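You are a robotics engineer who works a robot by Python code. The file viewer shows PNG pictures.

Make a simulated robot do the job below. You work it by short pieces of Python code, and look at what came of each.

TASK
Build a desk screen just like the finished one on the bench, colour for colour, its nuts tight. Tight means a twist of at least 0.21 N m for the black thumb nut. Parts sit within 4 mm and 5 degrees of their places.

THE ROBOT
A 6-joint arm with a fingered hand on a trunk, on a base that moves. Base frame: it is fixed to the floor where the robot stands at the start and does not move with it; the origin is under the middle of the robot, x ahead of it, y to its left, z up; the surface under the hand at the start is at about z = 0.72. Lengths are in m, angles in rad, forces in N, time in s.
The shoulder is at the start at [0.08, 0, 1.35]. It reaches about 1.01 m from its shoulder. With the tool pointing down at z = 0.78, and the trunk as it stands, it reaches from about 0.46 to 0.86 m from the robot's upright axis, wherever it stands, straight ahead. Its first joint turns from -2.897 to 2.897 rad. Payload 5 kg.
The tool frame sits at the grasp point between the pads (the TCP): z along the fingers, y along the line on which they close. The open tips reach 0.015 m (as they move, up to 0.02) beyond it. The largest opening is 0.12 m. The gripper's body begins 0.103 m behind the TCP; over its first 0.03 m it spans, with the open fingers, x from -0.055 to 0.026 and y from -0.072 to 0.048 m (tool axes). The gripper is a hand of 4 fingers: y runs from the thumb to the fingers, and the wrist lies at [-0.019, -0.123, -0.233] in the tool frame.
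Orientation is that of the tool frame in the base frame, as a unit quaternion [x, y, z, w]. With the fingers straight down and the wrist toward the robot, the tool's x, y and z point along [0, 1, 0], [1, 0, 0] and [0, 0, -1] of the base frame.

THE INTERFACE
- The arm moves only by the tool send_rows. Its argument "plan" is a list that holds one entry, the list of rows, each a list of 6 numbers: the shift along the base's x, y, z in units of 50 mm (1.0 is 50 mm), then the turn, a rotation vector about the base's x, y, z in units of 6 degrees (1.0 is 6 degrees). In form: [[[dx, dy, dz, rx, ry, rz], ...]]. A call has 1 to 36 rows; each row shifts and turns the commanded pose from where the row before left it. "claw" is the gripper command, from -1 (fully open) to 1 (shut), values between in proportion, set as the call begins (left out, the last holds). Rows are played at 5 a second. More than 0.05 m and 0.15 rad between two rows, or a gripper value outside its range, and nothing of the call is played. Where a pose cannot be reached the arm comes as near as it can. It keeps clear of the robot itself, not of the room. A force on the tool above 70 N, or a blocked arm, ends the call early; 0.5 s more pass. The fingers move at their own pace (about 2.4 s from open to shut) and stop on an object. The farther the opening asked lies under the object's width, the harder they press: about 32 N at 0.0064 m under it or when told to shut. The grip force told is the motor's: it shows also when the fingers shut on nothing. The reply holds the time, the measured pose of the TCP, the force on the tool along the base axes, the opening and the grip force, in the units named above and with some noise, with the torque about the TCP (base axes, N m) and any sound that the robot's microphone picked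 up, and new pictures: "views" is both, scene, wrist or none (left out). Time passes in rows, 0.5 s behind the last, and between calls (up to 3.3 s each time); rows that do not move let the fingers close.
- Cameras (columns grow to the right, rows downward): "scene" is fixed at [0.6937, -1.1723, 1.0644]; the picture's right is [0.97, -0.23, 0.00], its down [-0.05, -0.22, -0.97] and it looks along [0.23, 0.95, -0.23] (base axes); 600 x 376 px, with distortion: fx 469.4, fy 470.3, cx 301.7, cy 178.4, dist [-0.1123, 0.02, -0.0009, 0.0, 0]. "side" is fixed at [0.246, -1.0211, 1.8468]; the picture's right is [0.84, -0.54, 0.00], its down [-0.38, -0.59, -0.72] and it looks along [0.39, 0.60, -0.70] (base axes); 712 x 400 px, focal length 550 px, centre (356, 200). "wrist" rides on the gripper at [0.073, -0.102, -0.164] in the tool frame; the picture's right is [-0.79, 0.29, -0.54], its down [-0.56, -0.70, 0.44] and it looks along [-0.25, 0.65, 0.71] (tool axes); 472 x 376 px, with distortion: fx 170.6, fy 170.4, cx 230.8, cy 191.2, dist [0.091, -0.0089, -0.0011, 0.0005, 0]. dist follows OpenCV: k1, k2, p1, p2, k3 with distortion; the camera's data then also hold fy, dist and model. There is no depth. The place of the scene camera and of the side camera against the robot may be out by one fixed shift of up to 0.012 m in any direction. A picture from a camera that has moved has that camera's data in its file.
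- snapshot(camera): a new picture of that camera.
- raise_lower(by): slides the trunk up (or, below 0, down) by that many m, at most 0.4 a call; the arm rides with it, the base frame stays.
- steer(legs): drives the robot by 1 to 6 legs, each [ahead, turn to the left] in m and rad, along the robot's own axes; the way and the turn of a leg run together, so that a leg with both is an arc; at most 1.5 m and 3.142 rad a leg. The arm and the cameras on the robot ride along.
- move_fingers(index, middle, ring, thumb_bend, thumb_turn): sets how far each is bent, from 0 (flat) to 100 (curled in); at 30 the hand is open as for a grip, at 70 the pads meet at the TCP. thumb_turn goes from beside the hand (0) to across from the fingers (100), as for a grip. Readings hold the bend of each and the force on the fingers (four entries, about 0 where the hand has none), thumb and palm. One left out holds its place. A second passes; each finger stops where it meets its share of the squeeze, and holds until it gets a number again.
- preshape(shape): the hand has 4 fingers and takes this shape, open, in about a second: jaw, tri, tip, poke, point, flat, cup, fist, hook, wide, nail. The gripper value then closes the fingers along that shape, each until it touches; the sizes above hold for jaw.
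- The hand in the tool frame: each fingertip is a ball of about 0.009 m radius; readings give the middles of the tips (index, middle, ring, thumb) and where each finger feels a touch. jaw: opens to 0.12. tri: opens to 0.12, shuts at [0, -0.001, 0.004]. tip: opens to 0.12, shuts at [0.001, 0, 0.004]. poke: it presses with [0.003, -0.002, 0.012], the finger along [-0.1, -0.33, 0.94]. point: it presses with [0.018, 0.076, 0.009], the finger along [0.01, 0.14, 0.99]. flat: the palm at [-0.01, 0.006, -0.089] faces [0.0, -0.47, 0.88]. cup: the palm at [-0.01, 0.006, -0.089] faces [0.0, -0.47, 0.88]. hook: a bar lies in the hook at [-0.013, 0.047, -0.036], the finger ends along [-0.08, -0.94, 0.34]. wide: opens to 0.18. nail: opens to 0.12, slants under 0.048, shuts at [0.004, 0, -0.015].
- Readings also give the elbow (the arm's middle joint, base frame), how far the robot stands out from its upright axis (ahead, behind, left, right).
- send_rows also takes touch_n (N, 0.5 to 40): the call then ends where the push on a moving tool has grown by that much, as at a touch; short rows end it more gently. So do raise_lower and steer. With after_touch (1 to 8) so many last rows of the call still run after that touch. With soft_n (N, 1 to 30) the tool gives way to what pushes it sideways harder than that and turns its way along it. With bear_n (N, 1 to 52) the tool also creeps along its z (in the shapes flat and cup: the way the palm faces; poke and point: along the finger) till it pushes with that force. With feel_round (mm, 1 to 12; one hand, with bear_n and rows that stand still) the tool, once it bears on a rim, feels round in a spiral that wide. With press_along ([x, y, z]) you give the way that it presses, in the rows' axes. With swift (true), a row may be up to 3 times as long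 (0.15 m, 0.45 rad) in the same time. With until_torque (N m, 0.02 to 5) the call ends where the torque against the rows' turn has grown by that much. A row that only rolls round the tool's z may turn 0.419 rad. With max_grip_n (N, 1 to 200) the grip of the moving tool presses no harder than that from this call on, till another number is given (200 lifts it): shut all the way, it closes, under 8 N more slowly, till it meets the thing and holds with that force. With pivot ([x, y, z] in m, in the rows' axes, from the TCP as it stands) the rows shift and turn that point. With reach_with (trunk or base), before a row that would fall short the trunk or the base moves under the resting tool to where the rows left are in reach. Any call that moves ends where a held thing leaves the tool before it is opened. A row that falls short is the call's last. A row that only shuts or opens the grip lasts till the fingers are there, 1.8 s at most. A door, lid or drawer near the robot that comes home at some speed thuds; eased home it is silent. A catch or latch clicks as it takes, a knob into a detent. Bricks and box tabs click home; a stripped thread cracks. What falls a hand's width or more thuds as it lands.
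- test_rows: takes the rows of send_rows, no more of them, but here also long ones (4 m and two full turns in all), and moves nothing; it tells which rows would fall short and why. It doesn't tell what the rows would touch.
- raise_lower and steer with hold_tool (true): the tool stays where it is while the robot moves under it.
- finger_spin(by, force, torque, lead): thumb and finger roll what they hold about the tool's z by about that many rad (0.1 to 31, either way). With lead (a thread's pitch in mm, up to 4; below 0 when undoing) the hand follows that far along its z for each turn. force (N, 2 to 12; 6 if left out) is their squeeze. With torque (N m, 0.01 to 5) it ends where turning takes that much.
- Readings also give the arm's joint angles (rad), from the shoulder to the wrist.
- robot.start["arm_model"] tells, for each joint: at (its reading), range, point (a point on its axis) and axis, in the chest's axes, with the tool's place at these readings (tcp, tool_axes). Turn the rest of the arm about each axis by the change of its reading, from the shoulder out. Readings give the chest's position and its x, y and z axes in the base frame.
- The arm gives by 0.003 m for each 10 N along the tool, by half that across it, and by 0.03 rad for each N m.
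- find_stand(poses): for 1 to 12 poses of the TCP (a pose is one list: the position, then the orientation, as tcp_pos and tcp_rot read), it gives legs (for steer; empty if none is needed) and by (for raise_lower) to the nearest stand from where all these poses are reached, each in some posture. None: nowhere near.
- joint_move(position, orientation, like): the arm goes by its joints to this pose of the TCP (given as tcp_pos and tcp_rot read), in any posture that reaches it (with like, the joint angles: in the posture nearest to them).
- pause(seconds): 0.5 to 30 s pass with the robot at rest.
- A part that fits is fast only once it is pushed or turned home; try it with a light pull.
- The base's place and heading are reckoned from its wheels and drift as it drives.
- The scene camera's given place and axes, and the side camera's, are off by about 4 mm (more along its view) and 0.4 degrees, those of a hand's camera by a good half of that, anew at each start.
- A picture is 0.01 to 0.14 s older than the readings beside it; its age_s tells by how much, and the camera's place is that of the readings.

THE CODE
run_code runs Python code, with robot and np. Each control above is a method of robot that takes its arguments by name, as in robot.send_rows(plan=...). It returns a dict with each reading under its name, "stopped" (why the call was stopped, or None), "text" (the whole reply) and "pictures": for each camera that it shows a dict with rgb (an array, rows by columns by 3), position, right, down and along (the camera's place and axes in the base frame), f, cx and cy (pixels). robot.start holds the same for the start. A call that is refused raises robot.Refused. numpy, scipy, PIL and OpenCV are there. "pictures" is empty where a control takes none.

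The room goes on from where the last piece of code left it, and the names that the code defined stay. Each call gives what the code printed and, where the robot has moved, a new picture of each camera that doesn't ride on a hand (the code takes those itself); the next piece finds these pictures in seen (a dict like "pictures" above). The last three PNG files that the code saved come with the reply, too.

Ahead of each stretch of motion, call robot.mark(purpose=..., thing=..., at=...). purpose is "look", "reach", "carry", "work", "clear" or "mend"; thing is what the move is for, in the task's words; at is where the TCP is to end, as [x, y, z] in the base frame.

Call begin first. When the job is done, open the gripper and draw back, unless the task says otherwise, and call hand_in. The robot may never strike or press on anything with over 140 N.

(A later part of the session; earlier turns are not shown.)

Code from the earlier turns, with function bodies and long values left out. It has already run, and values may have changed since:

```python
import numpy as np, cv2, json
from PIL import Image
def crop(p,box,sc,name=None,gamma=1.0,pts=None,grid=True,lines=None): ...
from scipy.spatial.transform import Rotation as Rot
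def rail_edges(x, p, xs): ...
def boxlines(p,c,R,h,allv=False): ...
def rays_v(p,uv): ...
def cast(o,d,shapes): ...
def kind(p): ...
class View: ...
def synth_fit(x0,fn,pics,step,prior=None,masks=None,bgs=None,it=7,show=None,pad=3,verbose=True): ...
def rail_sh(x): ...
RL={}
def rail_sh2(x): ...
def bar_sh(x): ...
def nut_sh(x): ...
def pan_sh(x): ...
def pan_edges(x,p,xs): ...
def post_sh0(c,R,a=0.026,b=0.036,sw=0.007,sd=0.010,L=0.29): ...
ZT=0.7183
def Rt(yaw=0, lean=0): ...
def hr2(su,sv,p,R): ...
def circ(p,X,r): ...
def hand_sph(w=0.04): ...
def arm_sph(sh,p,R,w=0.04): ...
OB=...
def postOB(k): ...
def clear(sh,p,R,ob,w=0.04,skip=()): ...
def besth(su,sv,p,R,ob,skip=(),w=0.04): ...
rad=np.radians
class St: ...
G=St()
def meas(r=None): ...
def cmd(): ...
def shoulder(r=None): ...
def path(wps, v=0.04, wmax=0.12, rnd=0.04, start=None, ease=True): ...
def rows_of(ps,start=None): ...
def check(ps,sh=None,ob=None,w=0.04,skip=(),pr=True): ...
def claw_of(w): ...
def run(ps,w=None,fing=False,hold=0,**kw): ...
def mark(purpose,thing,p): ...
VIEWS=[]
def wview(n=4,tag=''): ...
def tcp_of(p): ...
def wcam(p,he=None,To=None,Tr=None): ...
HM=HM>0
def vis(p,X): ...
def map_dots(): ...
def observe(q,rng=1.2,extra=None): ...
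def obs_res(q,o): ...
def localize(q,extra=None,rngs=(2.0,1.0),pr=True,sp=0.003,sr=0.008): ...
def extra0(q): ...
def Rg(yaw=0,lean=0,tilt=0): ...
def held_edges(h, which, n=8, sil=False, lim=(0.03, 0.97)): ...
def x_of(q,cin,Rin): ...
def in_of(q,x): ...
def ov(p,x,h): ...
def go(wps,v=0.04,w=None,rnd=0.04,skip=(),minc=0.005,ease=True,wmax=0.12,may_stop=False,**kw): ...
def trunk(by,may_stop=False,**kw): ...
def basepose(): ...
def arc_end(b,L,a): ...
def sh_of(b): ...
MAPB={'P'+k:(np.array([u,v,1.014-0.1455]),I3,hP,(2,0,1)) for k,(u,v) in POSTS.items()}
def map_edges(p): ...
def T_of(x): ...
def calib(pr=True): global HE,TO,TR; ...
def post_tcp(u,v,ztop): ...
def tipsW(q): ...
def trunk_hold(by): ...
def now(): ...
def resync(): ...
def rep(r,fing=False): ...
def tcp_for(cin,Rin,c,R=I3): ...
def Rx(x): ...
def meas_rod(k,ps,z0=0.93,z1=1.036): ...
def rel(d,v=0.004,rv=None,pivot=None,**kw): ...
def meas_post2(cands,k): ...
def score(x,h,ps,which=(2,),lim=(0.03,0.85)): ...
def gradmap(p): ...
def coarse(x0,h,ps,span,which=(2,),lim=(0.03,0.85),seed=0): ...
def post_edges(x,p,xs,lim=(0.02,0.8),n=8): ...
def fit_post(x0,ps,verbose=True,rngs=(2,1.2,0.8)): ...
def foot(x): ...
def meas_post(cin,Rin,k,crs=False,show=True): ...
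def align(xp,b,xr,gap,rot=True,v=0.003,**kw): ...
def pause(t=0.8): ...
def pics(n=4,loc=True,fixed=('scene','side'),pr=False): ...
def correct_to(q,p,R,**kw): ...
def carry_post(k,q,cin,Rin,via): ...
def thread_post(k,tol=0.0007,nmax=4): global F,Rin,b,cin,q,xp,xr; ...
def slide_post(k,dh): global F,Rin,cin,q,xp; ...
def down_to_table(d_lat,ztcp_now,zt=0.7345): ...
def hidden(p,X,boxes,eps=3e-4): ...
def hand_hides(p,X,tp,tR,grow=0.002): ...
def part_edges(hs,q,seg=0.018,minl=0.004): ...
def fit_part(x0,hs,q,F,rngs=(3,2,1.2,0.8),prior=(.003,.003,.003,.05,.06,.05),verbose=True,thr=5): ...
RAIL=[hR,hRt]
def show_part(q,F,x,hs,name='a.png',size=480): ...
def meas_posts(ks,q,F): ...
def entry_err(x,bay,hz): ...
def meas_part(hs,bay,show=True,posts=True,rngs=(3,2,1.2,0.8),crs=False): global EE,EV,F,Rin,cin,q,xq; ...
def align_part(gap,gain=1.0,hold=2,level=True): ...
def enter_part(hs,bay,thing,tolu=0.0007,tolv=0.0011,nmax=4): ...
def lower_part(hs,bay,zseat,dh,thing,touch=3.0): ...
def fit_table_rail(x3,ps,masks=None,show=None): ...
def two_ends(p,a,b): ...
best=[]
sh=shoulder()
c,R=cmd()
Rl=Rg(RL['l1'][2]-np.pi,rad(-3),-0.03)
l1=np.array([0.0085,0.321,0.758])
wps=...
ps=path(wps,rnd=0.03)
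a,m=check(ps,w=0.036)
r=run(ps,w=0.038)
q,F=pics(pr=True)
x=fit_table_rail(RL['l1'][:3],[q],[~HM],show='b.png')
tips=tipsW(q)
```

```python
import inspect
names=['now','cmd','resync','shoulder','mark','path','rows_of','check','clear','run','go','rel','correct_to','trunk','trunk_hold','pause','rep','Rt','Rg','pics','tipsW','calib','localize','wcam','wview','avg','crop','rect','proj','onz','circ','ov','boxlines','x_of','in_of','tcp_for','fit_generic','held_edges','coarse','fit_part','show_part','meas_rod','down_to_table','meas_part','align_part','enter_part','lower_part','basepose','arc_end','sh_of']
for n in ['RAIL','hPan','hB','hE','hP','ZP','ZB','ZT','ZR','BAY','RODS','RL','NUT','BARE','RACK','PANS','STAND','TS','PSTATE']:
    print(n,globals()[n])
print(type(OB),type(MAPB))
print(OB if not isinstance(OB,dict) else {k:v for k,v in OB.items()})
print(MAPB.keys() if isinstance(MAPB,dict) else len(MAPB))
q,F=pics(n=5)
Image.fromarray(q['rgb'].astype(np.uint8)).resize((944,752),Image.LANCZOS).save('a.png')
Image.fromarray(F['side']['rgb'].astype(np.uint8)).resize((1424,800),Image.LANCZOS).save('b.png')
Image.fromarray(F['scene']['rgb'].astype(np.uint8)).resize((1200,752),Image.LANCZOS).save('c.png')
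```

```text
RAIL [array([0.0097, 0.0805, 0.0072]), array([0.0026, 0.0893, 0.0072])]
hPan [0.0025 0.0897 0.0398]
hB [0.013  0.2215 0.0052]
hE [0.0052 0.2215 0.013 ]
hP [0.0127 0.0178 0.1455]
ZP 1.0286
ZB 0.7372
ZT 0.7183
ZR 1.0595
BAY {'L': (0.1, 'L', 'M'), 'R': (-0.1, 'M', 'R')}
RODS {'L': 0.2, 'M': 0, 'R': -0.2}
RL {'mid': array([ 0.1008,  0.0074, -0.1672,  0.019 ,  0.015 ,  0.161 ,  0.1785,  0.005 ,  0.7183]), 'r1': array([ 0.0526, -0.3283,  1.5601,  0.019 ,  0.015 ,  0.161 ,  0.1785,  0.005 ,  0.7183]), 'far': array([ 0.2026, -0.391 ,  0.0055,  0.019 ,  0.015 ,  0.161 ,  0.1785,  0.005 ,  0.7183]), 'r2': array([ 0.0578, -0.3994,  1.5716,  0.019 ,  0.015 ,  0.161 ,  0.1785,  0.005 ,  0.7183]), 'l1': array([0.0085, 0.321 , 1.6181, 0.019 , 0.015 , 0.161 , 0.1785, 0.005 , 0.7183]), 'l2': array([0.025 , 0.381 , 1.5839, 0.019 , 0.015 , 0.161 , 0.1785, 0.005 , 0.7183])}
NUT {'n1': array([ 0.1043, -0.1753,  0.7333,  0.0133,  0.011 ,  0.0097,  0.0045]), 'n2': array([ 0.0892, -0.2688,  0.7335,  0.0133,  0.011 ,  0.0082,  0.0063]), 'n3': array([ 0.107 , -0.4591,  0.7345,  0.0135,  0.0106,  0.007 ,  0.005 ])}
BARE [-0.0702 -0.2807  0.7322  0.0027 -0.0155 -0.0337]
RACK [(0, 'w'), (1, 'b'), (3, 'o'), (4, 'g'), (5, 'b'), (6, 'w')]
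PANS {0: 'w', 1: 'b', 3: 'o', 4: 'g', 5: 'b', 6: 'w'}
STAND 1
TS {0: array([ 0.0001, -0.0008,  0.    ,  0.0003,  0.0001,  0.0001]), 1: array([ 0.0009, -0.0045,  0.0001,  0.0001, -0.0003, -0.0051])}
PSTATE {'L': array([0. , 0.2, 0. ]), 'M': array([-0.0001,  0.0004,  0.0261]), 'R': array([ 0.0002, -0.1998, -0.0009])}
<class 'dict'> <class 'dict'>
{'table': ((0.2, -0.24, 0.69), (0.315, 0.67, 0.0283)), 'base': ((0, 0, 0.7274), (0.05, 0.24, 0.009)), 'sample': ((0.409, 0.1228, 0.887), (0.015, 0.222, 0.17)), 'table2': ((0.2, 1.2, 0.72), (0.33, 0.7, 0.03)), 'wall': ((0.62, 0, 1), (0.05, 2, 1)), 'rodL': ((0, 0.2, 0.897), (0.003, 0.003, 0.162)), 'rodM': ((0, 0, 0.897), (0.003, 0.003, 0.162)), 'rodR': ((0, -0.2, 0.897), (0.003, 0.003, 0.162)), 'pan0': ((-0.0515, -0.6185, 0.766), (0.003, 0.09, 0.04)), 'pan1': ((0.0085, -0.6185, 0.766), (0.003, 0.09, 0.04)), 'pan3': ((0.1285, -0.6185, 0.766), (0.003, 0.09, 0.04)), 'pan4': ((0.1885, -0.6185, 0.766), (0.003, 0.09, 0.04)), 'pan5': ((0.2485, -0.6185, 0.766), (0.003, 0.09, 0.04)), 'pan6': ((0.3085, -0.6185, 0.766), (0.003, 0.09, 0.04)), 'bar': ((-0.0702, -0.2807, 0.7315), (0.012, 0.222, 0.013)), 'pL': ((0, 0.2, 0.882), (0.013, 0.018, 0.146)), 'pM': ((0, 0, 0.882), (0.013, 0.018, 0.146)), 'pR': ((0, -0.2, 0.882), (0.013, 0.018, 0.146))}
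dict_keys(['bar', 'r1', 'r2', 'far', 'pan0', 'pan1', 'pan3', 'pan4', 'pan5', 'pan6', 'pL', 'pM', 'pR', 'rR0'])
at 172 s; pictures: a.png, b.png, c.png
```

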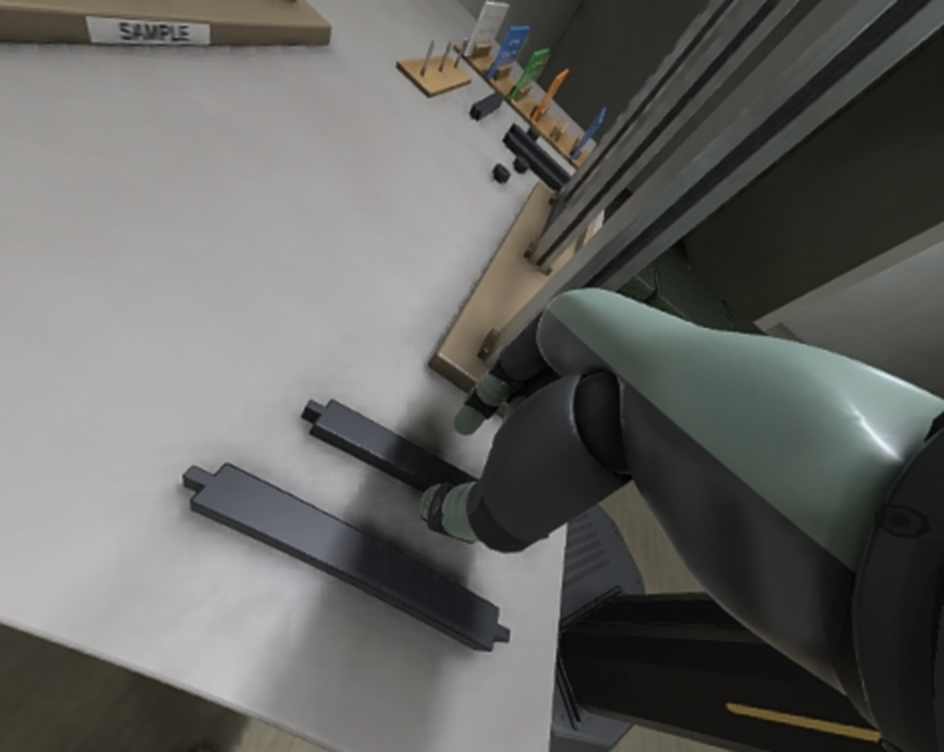

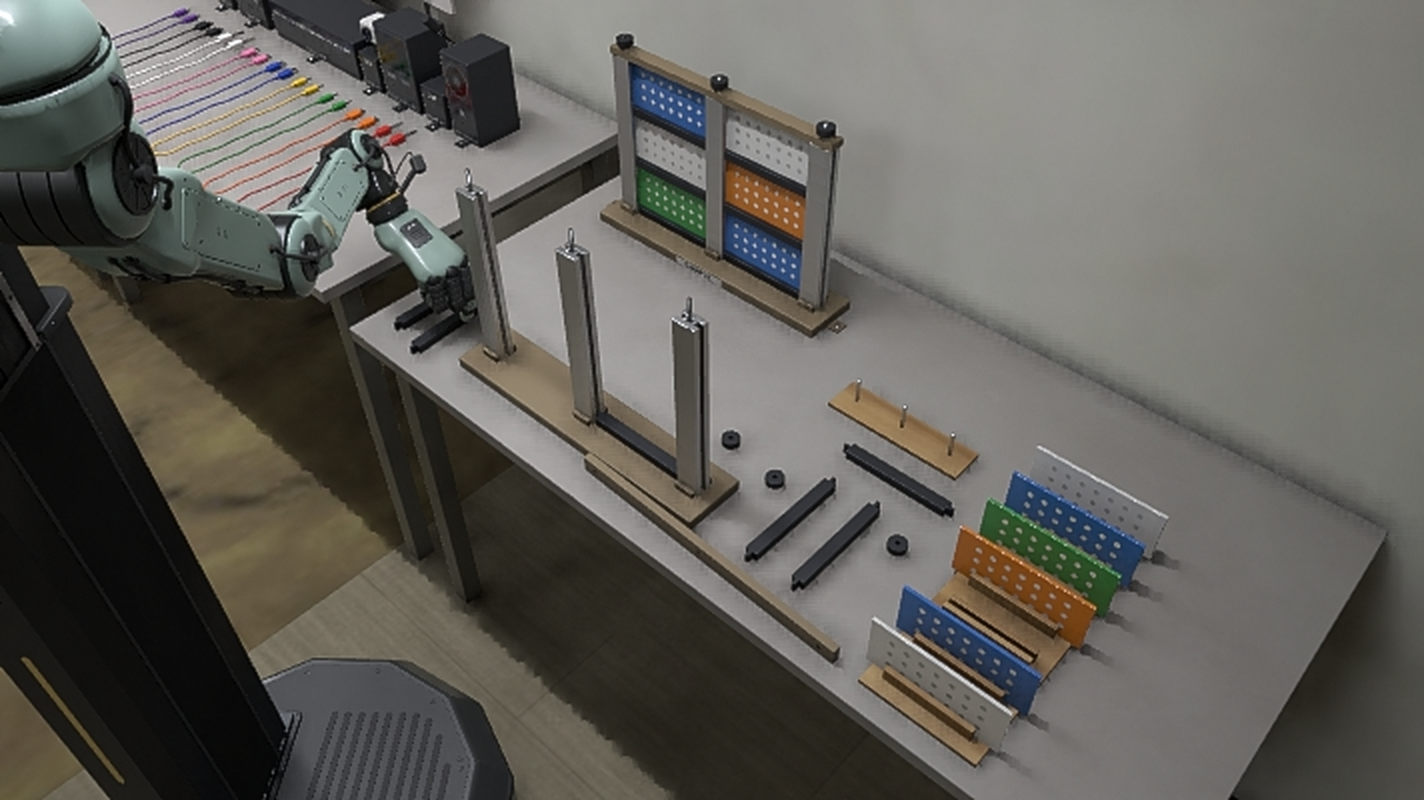

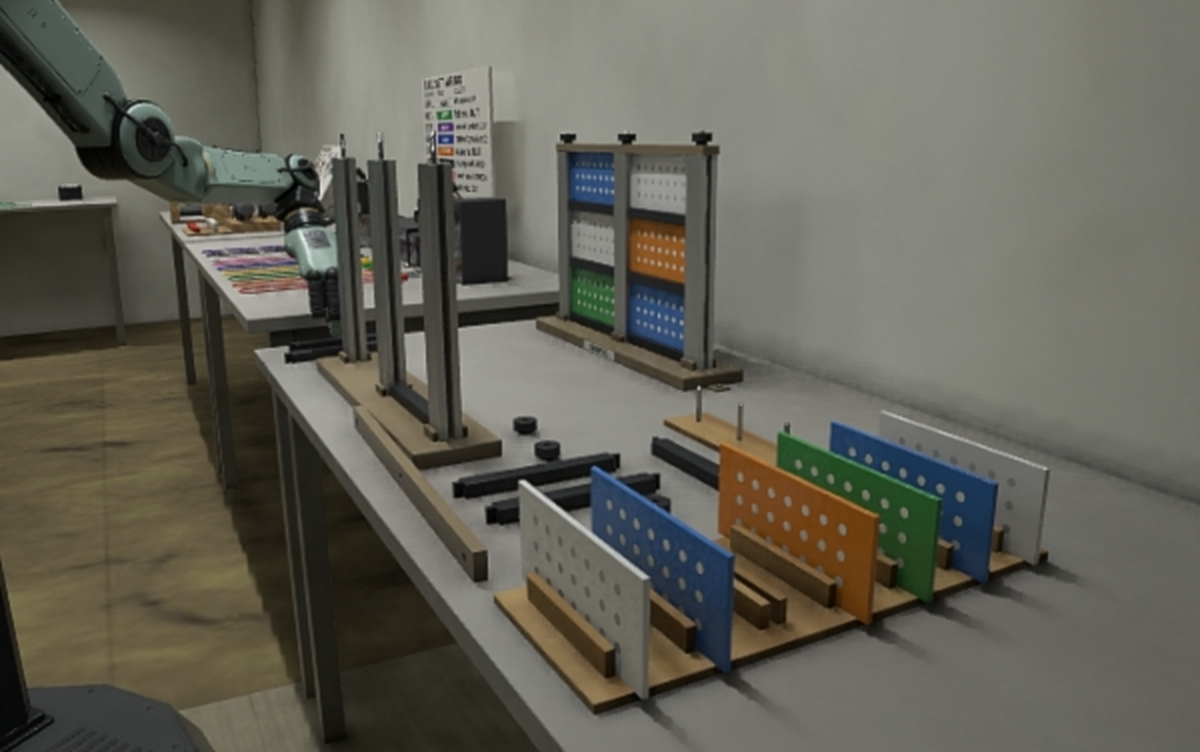

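```python
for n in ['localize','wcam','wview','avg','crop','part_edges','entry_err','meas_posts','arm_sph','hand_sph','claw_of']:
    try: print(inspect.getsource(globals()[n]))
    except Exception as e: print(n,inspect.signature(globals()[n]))
XR={}
for k,nm in(('l1','a.png'),('l2','b.png')):
    r_=RL[k]; x0=np.array([r_[0],r_[1],ZT+0.0072,0,0,r_[2]])
    XR[k]=fit_part(x0,RAIL,q,F,prior=(.003,.003,.0005,.003,.003,.03)); show_part(q,F,XR[k],RAIL,nm)
print(tipsW(q))
```

```text
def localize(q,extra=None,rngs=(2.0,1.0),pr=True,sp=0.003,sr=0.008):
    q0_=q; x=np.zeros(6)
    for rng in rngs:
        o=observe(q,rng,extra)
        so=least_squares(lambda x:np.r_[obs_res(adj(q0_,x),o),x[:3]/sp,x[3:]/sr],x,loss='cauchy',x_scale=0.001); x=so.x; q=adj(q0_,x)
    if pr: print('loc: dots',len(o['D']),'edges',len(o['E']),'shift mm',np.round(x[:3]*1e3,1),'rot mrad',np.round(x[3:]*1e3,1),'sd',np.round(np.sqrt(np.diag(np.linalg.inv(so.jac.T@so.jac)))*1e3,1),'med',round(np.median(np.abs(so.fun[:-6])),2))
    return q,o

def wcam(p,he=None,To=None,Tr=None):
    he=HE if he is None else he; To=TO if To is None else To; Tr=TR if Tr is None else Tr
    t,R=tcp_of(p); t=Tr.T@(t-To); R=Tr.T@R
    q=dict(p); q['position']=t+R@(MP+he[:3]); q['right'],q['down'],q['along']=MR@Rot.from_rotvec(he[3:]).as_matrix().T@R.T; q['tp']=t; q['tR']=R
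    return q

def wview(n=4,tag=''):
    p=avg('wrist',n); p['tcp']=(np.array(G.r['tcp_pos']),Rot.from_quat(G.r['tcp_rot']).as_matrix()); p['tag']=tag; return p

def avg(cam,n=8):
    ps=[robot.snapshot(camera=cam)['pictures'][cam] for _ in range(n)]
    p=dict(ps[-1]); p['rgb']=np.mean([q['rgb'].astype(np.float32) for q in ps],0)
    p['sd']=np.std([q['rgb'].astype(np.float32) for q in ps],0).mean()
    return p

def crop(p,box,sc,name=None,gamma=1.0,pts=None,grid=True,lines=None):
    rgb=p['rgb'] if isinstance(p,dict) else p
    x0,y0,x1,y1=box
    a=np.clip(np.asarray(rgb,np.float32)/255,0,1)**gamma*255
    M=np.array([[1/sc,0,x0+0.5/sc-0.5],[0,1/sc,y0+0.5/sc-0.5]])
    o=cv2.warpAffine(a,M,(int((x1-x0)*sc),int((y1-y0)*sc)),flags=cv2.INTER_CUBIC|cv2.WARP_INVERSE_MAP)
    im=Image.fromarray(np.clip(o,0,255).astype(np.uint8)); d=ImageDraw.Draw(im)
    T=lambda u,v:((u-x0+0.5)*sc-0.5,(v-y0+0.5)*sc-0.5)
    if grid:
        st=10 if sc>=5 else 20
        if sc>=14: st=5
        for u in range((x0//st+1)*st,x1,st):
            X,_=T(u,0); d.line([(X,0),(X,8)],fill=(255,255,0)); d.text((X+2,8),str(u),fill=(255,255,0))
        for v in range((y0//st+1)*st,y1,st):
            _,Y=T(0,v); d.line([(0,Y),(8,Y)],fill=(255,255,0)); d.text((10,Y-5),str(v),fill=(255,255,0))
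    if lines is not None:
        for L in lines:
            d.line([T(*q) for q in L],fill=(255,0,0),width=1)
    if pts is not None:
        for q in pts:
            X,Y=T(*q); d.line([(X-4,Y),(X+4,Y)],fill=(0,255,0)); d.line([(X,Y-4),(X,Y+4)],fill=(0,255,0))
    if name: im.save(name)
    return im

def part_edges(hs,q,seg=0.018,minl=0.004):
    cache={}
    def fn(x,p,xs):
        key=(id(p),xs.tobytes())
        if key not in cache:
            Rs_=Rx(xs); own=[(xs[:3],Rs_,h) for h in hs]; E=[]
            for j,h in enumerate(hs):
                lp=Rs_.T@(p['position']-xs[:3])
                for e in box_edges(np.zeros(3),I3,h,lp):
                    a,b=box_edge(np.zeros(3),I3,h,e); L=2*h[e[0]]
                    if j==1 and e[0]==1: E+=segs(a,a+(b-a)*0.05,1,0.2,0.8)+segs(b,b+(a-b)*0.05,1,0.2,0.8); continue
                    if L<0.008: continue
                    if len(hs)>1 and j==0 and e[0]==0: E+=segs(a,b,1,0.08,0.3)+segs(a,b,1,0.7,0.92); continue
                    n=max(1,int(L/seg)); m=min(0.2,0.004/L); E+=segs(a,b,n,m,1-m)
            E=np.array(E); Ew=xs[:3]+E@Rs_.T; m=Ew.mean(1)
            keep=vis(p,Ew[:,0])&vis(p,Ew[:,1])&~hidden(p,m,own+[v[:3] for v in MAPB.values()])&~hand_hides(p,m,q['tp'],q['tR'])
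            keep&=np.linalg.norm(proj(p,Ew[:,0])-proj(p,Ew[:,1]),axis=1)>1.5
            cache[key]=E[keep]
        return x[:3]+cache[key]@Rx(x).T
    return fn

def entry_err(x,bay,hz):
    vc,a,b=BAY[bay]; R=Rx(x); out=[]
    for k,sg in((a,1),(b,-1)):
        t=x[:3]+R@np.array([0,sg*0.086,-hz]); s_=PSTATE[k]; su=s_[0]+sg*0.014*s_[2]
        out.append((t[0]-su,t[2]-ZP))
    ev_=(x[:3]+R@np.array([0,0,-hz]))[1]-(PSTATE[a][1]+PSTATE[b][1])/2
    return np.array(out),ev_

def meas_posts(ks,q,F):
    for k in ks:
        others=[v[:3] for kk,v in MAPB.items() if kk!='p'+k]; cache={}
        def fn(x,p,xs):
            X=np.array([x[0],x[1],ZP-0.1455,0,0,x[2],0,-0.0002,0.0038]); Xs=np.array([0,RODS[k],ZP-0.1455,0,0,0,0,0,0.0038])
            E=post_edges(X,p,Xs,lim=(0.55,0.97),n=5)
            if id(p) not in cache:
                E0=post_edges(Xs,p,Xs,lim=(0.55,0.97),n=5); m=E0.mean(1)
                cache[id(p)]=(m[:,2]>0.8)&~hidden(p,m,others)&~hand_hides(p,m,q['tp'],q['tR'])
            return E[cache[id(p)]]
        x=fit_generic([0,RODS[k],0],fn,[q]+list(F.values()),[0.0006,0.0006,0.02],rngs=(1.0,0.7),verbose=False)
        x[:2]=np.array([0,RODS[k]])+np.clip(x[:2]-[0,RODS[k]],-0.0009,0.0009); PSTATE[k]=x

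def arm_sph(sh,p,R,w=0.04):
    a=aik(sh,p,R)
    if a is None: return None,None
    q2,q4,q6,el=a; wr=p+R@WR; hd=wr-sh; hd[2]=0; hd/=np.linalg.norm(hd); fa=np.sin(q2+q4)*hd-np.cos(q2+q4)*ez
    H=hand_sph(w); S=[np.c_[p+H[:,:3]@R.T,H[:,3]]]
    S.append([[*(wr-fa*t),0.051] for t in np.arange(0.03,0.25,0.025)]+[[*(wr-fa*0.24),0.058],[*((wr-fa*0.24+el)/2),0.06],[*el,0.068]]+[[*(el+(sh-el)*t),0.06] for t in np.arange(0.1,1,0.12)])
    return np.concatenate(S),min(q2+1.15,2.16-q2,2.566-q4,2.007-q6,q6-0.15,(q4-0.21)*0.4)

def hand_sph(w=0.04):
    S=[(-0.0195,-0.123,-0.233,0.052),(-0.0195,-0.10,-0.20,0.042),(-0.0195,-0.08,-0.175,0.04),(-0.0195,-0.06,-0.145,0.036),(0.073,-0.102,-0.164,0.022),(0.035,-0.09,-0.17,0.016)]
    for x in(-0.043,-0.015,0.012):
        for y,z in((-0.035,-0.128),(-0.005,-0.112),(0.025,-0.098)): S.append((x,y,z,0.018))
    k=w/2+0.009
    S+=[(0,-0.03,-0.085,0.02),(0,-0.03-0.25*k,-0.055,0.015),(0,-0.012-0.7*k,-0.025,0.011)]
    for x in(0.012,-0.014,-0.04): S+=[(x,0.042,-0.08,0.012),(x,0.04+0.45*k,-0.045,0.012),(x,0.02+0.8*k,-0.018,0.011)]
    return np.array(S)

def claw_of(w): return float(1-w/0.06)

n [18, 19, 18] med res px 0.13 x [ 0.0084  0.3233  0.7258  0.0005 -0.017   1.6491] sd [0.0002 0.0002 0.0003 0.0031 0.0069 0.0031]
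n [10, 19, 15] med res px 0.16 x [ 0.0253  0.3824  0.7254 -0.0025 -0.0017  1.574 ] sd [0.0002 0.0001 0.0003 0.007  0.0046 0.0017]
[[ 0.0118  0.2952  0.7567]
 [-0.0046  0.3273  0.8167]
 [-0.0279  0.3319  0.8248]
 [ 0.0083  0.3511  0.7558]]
at 172 s; pictures: a.png, b.png
```

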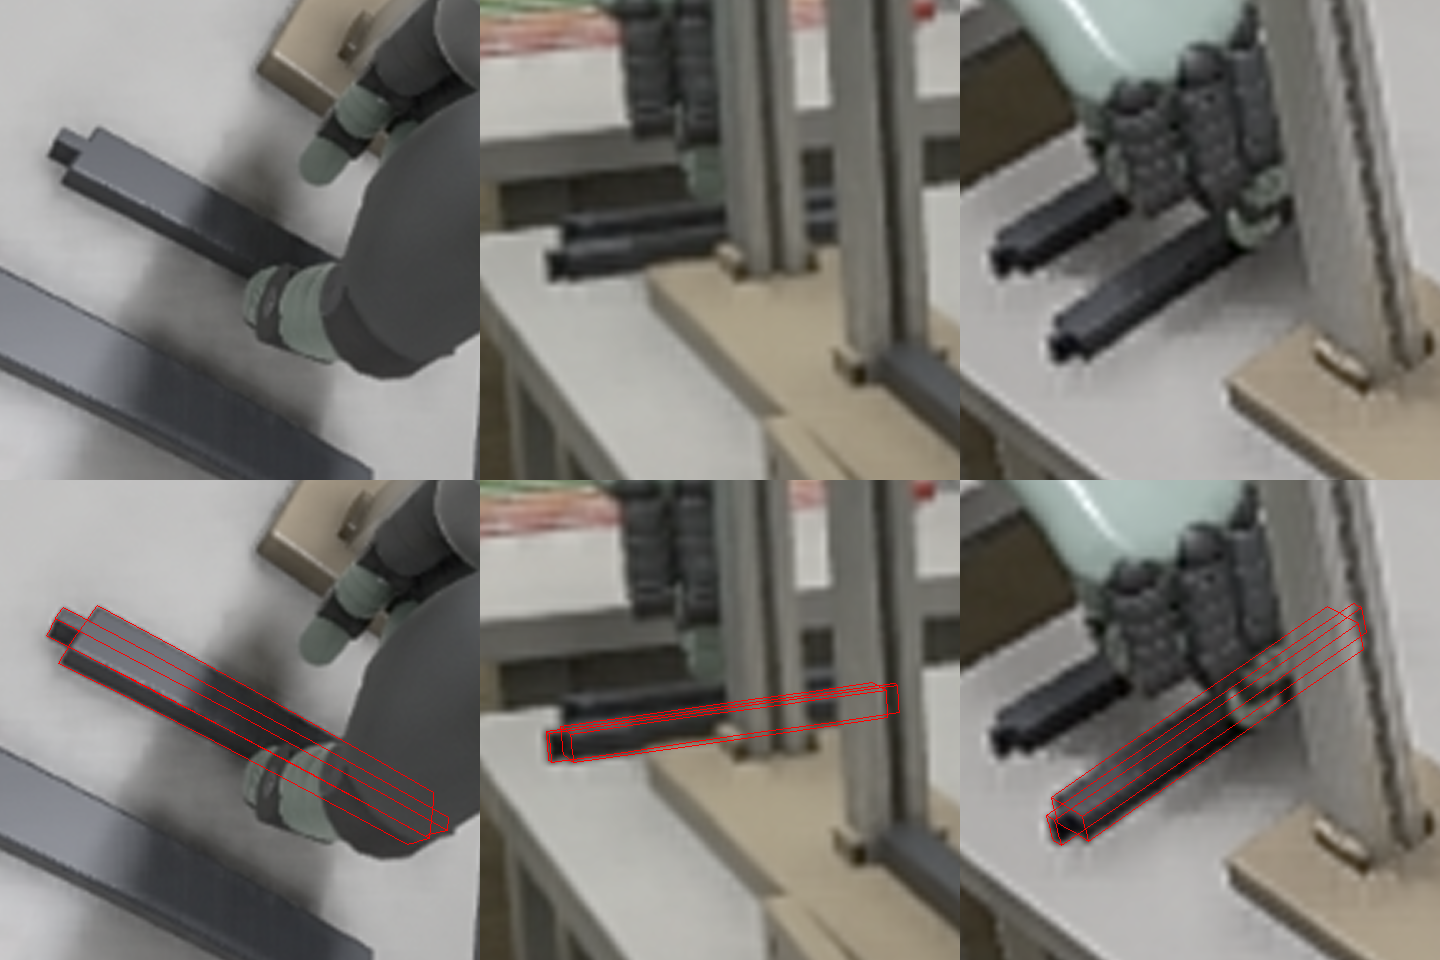

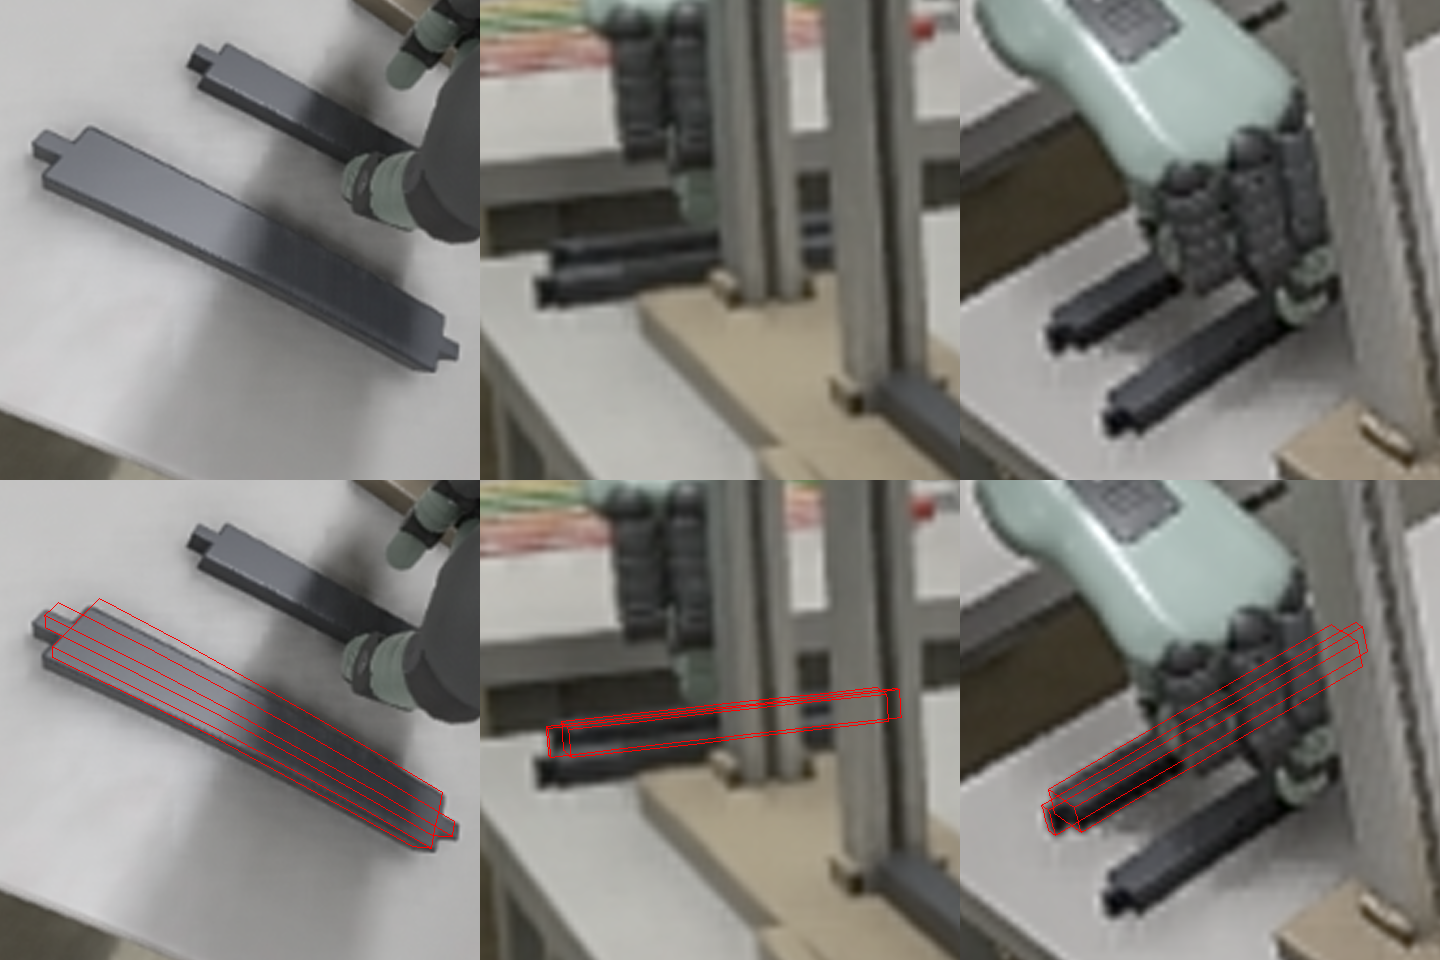

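```python
x0=np.array([0.0255,0.386,ZT+0.0072,0,0,1.635])
XR['l2']=fit_part(x0,RAIL,q,F,prior=(.003,.003,.0005,.003,.003,.03)); show_part(q,F,XR['l2'],RAIL,'a.png')
print(G.r['joints'] if 'joints' in G.r else G.r.keys())
print(MAPB)
```

```text
n [11, 19, 15] med res px 0.18 x [ 0.0249  0.386   0.7252 -0.0008 -0.0013  1.631 ] sd [0.0002 0.0001 0.0003 0.0032 0.0035 0.0015]
dict_keys(['stopped', 'text', 't', 'tcp_pos', 'tcp_rot', 'wrist_force', 'ft_torque', 'gripper_width', 'finger_force', 'shape', 'bend', 'finger forces', 'fingertips', 'joint angles', 'elbow', "joints allow a turn about the tool's z of", 'trunk travel left (down, up)', 'robot x, y, heading', 'stands out', 'chest position', 'chest axes', 'pictures'])
{'bar': (array([-0.0702, -0.2807,  0.7322]), array([[ 0.9994,  0.0337,  0.    ],
       [-0.0337,  0.9994, -0.    ],
       [-0.    ,  0.    ,  1.    ]]), array([0.0052, 0.2215, 0.013 ]), (1,)), 'r1': (array([ 0.0526, -0.3283,  0.7258]), array([[ 0.0106, -0.9999,  0.    ],
       [ 0.9999,  0.0106,  0.    ],
       [ 0.    ,  0.    ,  1.    ]]), array([0.0095, 0.0805, 0.0075]), (1,)), 'r2': (array([ 0.0578, -0.3994,  0.7258]), array([[-0.0008, -1.    ,  0.    ],
       [ 1.    , -0.0008,  0.    ],
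       [ 0.    ,  0.    ,  1.    ]]), array([0.0095, 0.0805, 0.0075]), (1,)), 'far': (array([ 0.2026, -0.391 ,  0.7258]), array([[ 1.    , -0.0055,  0.    ],
       [ 0.0055,  1.    ,  0.    ],
       [ 0.    ,  0.    ,  1.    ]]), array([0.0095, 0.0805, 0.0075]), (1,)), 'pan0': (array([-0.0517, -0.6185,  0.7663]), array([[1., 0., 0.],
       [0., 1., 0.],
       [0., 0., 1.]]), array([0.0025, 0.0897, 0.0397]), (1, 2)), 'pan1': (array([ 0.0083, -0.6185,  0.7663]), array([[1., 0., 0.],
       [0., 1., 0.],
       [0., 0., 1.]]), array([0.0025, 0.0897, 0.0397]), (1, 2)), 'pan3': (array([ 0.1283, -0.6185,  0.7663]), array([[1., 0., 0.],
       [0., 1., 0.],
       [0., 0., 1.]]), array([0.0025, 0.0897, 0.0397]), (1, 2)), 'pan4': (array([ 0.1883, -0.6185,  0.7663]), array([[1., 0., 0.],
       [0., 1., 0.],
       [0., 0., 1.]]), array([0.0025, 0.0897, 0.0397]), (1, 2)), 'pan5': (array([ 0.2483, -0.6185,  0.7663]), array([[1., 0., 0.],
       [0., 1., 0.],
       [0., 0., 1.]]), array([0.0025, 0.0897, 0.0397]), (1, 2)), 'pan6': (array([ 0.3083, -0.6185,  0.7663]), array([[1., 0., 0.],
       [0., 1., 0.],
       [0., 0., 1.]]), array([0.0025, 0.0897, 0.0397]), (1, 2)), 'pL': (array([0.   , 0.2  , 0.883]), array([[1., 0., 0.],
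       [0., 1., 0.],
       [0., 0., 1.]]), array([0.0127, 0.0178, 0.1455]), (2,)), 'pM': (array([0.   , 0.   , 0.883]), array([[1., 0., 0.],
       [0., 1., 0.],
       [0., 0., 1.]]), array([0.0127, 0.0178, 0.1455]), (2,)), 'pR': (array([ 0.   , -0.2  ,  0.883]), array([[1., 0., 0.],
       [0., 1., 0.],
       [0., 0., 1.]]), array([0.0127, 0.0178, 0.1455]), (2,)), 'rR0': (array([ 0.    , -0.1   ,  0.7444]), array([[1., 0., 0.],
       [0., 1., 0.],
       [0., 0., 1.]]), array([0.0097, 0.0805, 0.0072]), ())}
at 172 s; pictures: a.png
```

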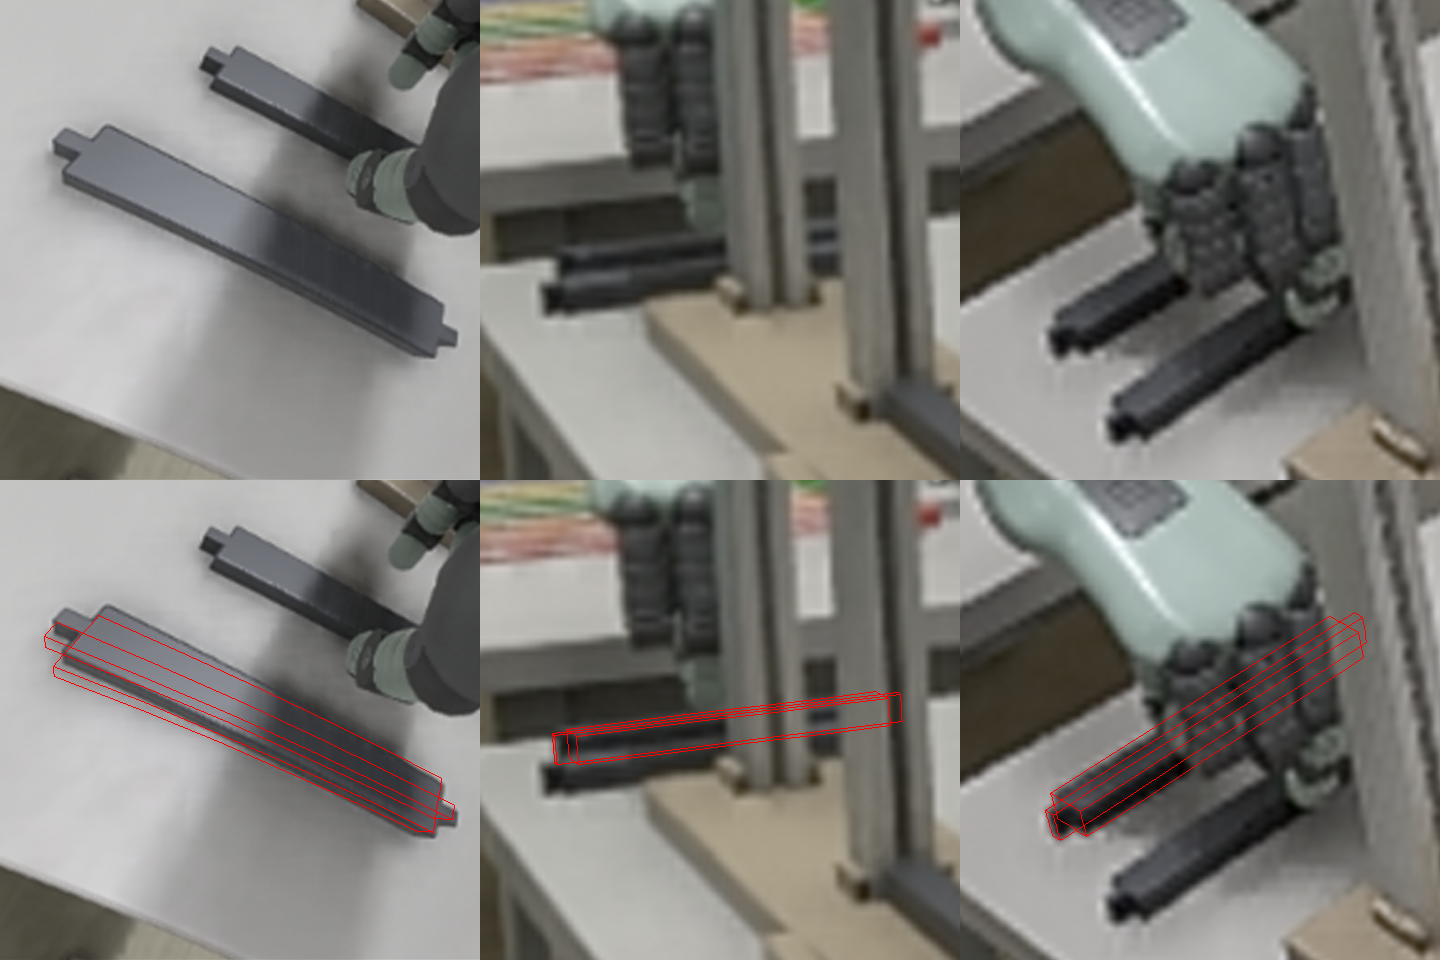

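```python
x0=np.array([0.0255,0.3842,ZT+0.0072,0,0,1.60])
XR['l2']=fit_part(x0,RAIL,q,F,prior=(.003,.003,.0005,.003,.003,.03),rngs=(3,3,2,1.2,0.8)); show_part(q,F,XR['l2'],RAIL,'a.png')
# plan the l1 grasp and carry
Rl=Rg(XR['l1'][5]-np.pi,np.radians(-3),-0.03)
sh=shoulder(); print(sh,G.r['joint angles'])
pg=np.r_[XR['l1'][:2],0.735]
for h in(1.33,1.345,1.355,1.37):
    print(h,clear(np.r_[sh[:2],h],pg,Rl,OB,0.036))
```

```text
n [25, 19, 18] med res px 0.15 x [ 0.0264  0.3844  0.7256  0.0389 -0.0525  1.5938] sd [0.0002 0.0001 0.0003 0.0078 0.0063 0.0016]
[-0.4891  0.0384  1.3546] [-1.581, 0.67, 0.0, 0.805, -0.559, -1.857, 2.215]
1.33 (np.float64(0.041366899816011465), np.float64(0.15245732153456637), 'pL/22')
1.345 (np.float64(0.041366899816011465), np.float64(0.2012401380375881), 'pL/22')
1.355 (np.float64(0.041366899816011465), np.float64(0.19508331039870225), 'pL/22')
1.37 (np.float64(0.041366899816011465), np.float64(0.15473599730503299), 'pL/22')
at 172 s; pictures: a.png
```

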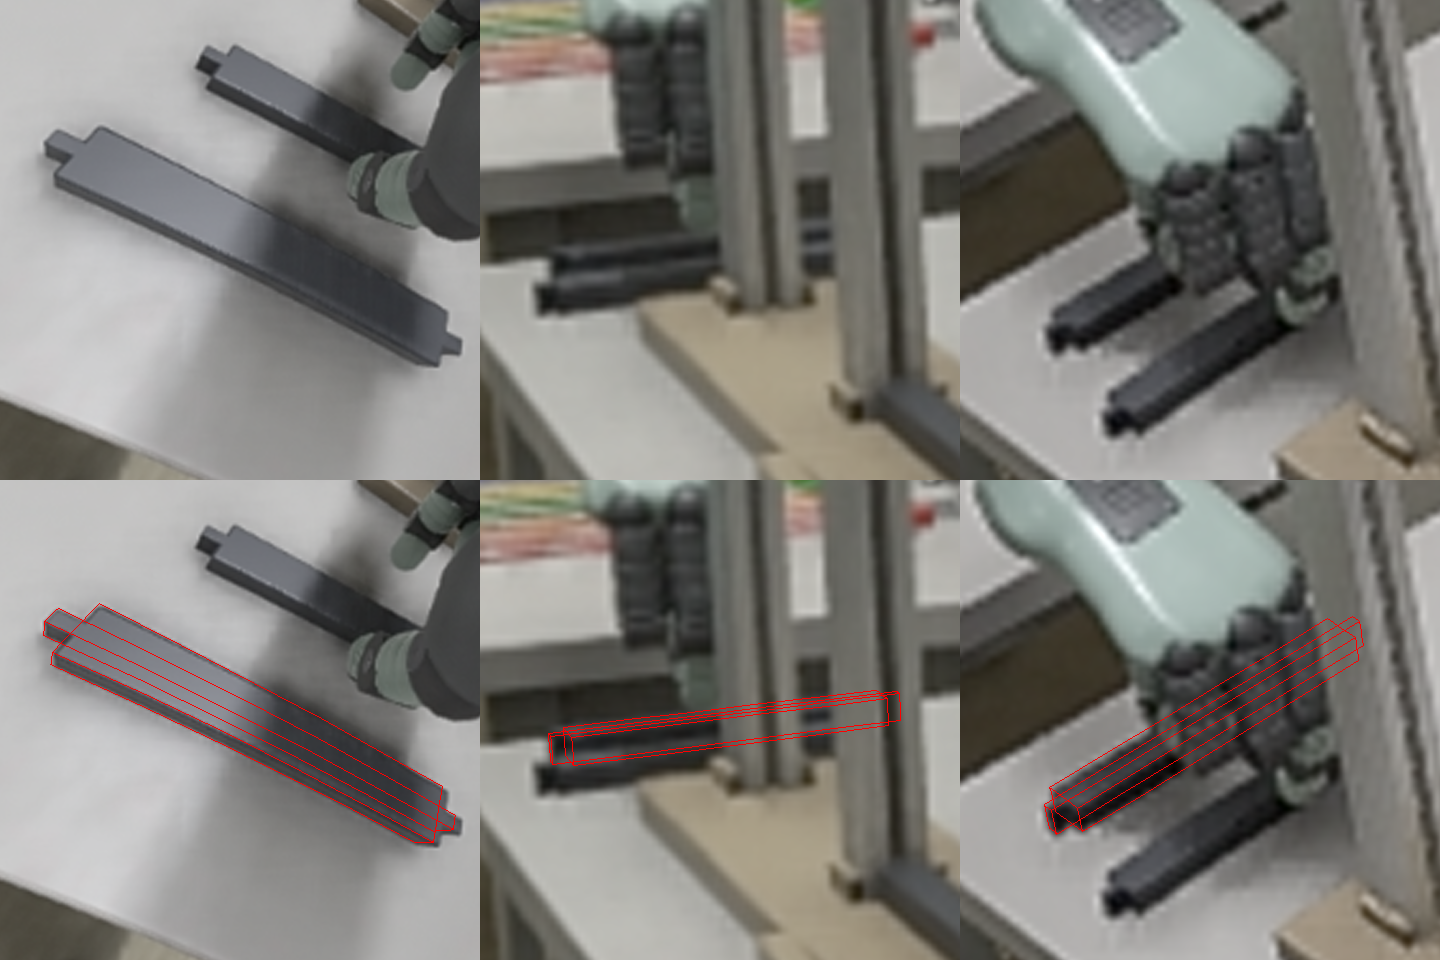

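```python
RL['l1'][:3]=XR['l1'][[0,1,5]]; RL['l2'][:3]=[0.0259,0.3843,1.594]
print(G.r['trunk travel left (down, up)'])
Rb=Rg(0,np.radians(-3),-0.03)
for h in(1.45,1.5,1.55,1.6,1.64):
    z=0.735+h-1.355
    st=(np.r_[pg[:2],z],Rl)
    for wp in([(np.array([0.0,0.31,1.095]),Rg(-0.9,np.radians(-3),-0.03)),(np.array([0,0.1,1.095]),Rb),(np.array([0,0.1,1.05]),Rb)],):
        ps=path(wp,start=st); print(h,end=' '); check(ps,sh=np.r_[sh[:2],h],w=0.019)
for h in(1.2,1.25,1.3,1.35,1.4):
    print(h,clear(np.r_[sh[:2],h],np.array([0,0.1,0.754]),Rb,OB,0.034))
```

```text
[-0.634, 0.206]
1.45 rows 17 clear 0.027 pL/25 at row 3; joint margin -0.10 at row 6
1.5 rows 16 clear 0.030 pL/25 at row 2; joint margin -0.02 at row 5
1.55 rows 16 clear 0.035 pL/25 at row 2; joint margin 0.06 at row 4
1.6 rows 16 clear 0.042 rodL/26 at row 7; joint margin 0.14 at row 3
1.64 rows 16 clear 0.042 rodL/26 at row 7; joint margin 0.19 at row 2
1.2 (np.float64(0.015207789656644714), np.float64(0.3951280296126365), 'pM/7')
1.25 (np.float64(0.015207789656644714), np.float64(0.4874933598192719), 'pM/7')
1.3 (np.float64(0.015207789656644714), np.float64(0.595522152239812), 'pM/7')
1.35 (np.float64(0.015207789656644714), np.float64(0.6547012459909971), 'pM/7')
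1.4 (np.float64(0.015207789656644714), np.float64(0.5984628634318233), 'pM/7')
at 172 s; pictures: none, as the robot has not moved
```

```python
def held_clear(ps,h,cin,Rin,skip=(),ob=None):
    ob=OB if ob is None else ob
    g=np.array([[a,b,c] for a in(-1,1) for b in np.linspace(-1,1,15) for c in np.linspace(-1,1,5)])*h
    ks=[k for k in ob if k not in skip]; c=np.array([ob[k][0] for k in ks]); hh=np.array([ob[k][1] for k in ks]); best=(9,None,None)
    for i,(p,R) in enumerate(ps):
        P=p+(cin+g@Rin.T)@R.T
        d=np.linalg.norm(np.maximum(np.abs(P[:,None]-c)-hh,0),axis=2).min(0)
        if d.min()<best[0]: best=(round(float(d.min()),4),ks[int(d.argmin())],i)
    return best
def down_to(pxy,R1,q,zt=0.7345,touch=2.5):
    # pxy: wanted TCP place by vision; turn on the way down
    c,R=cmd(); g=q['tp'][2]-zt; d=np.r_[np.array(pxy)-q['tp'][:2],0]; rv=Rot.from_matrix(R1@q['tR'].T).as_rotvec()
    zs=np.r_[np.linspace(0.003,g-0.004,max(2,int(g/0.004))),g-0.0025,g-0.001,g+0.0005,g+0.002,g+0.0035,g+0.005]
    fr=lambda i:min(1,(i+1)/3)
    return run([(c+d*fr(i)+[0,0,-z],Rot.from_rotvec(rv*fr(i)).as_matrix()@R) for i,z in enumerate(zs)],touch_n=touch,fing=True)
print(q['tp'])
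mark('reach','rail',[0.0075,0.3233,0.735])
r=down_to([0.0075,0.3233],Rl,q)
q,F=pics(n=3); print(q['tp'],tipsW(q))
```

```text
[0.0093 0.3228 0.7606]
t 174.2 | tcp [0.0077 0.3233 0.7351] err mm [0. 0. 0.] mrad [0. 0. 0.] | F [ 0.  -0.3  0.9] T [ 0.   -0.03 -0.04] w 0.0357 g 0.1 h 1.355
   ff [0.2, 0.0, 0.0, 0.0, 0.7, 0.1] tips [[0.001, 0.0275, 0.0046], [-0.0107, -0.0039, -0.0568], [-0.0333, -0.0093, -0.0663], [0.0, -0.0285, 0.0042]]
   >> touch: [-, -, -, [0.0038, -0.0328, 0.0157]]
   >> stopped in row 8: the force on the tool changed by as much as was asked; the commanded pose now lies on the row's line, as far along as the tool got
[0.0066 0.3176 0.7355] [[ 0.0099  0.2902  0.732 ]
 [-0.0078  0.3225  0.7914]
 [-0.0312  0.3265  0.7994]
 [ 0.0047  0.3459  0.7303]]
at 174 s; pictures: scene, side
```

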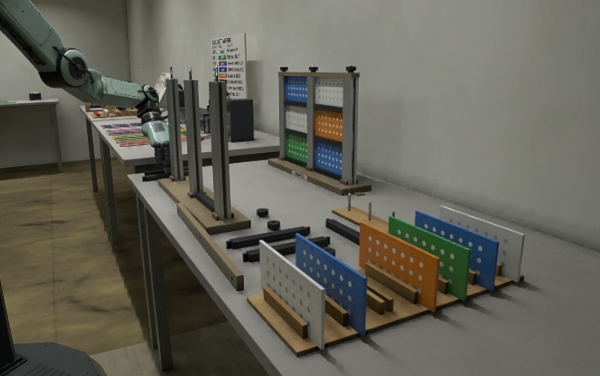

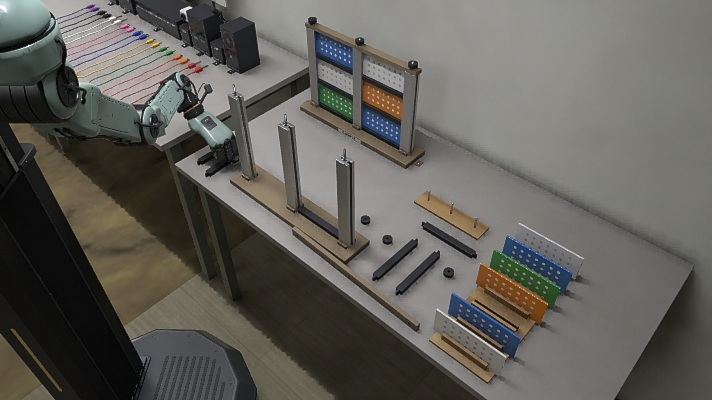

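```python
VIEWS.pop()
q,F=pics(n=4,loc=False); print(q['tp'])
q2,o=localize(q,pr=True,sp=0.0015,sr=0.003)
x=fit_part(XR['l1'],RAIL,q,{},prior=(.003,.003,.0005,.003,.003,.03))
crop(q,(0,0,472,376),2.5,'a.png',lines=ov(q,XR['l1'],RAIL[0])+ov(q,XR['l2'],RAIL[0]))
```

```text
[0.0077 0.3233 0.7351]
loc: dots 0 edges 83 shift mm [-1.5 -5.7  0.3] rot mrad [-0.3 -1.2  0.9] sd [0.6 1.6 1.1 1.1 2.  0.7] med 0.69
n [18] med res px 0.07 x [ 0.0076  0.3245  0.7258  0.0004 -0.017   1.6512] sd [0.0002 0.0003 0.0005 0.003  0.003  0.004 ]
at 174 s; pictures: a.png
```

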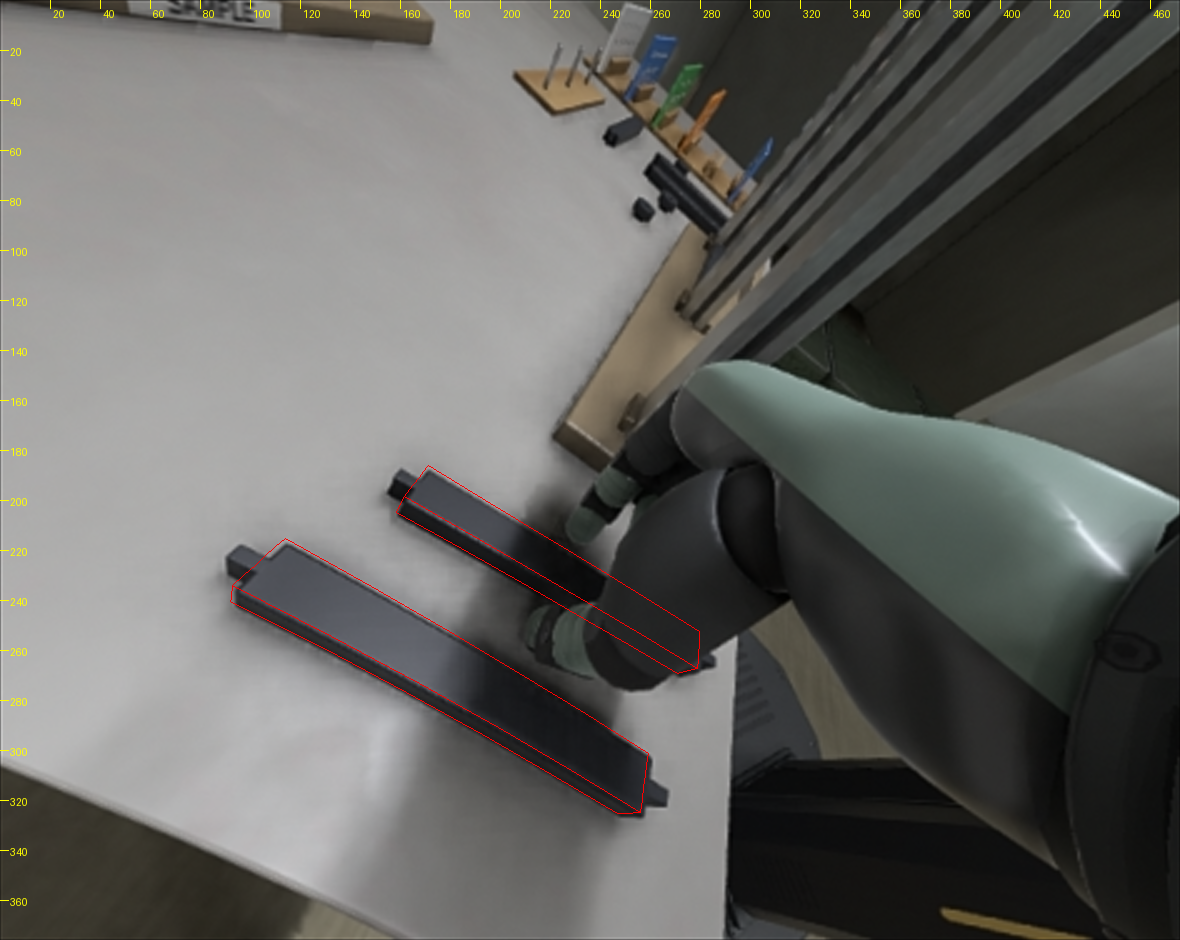

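```python
r=run([],w=0,hold=3,max_grip_n=14,fing=True)
q,F=pics(n=3,loc=False)
x=fit_part(x,RAIL,q,{},prior=(.003,.003,.001,.01,.01,.03)); cin,Rin=in_of(q,x); print(cin,Rot.from_matrix(Rin).as_euler('xyz'))
```

```text
t 176.2 | tcp [0.0063 0.3238 0.735 ] err mm [-1.4  0.5 -0.1] mrad [-1.5  2.3  1.5] | F [0.  0.2 0.5] T [-0.05  0.01  0.  ] w 0.0149 g 14.0 h 1.355
   ff [13.0, 0.0, 0.1, 0.0, 13.1, 0.0] tips [[0.0027, 0.0166, 0.0042], [-0.0115, -0.0042, -0.0681], [-0.0326, -0.0069, -0.077], [0.0001, -0.0172, 0.0031]]
   >> touch: [[0.0023, 0.0096, 0.0047], -, -, [-0.0001, -0.0101, 0.0036]]
n [16] med res px 0.04 x [ 0.0068  0.3227  0.7261  0.004  -0.0238  1.7115] sd [0.0002 0.0005 0.0009 0.0105 0.0146 0.0085]
[-0.0001  0.0008  0.009 ] [-3.1036  0.0572 -1.6336]
at 176 s; pictures: scene, side
```

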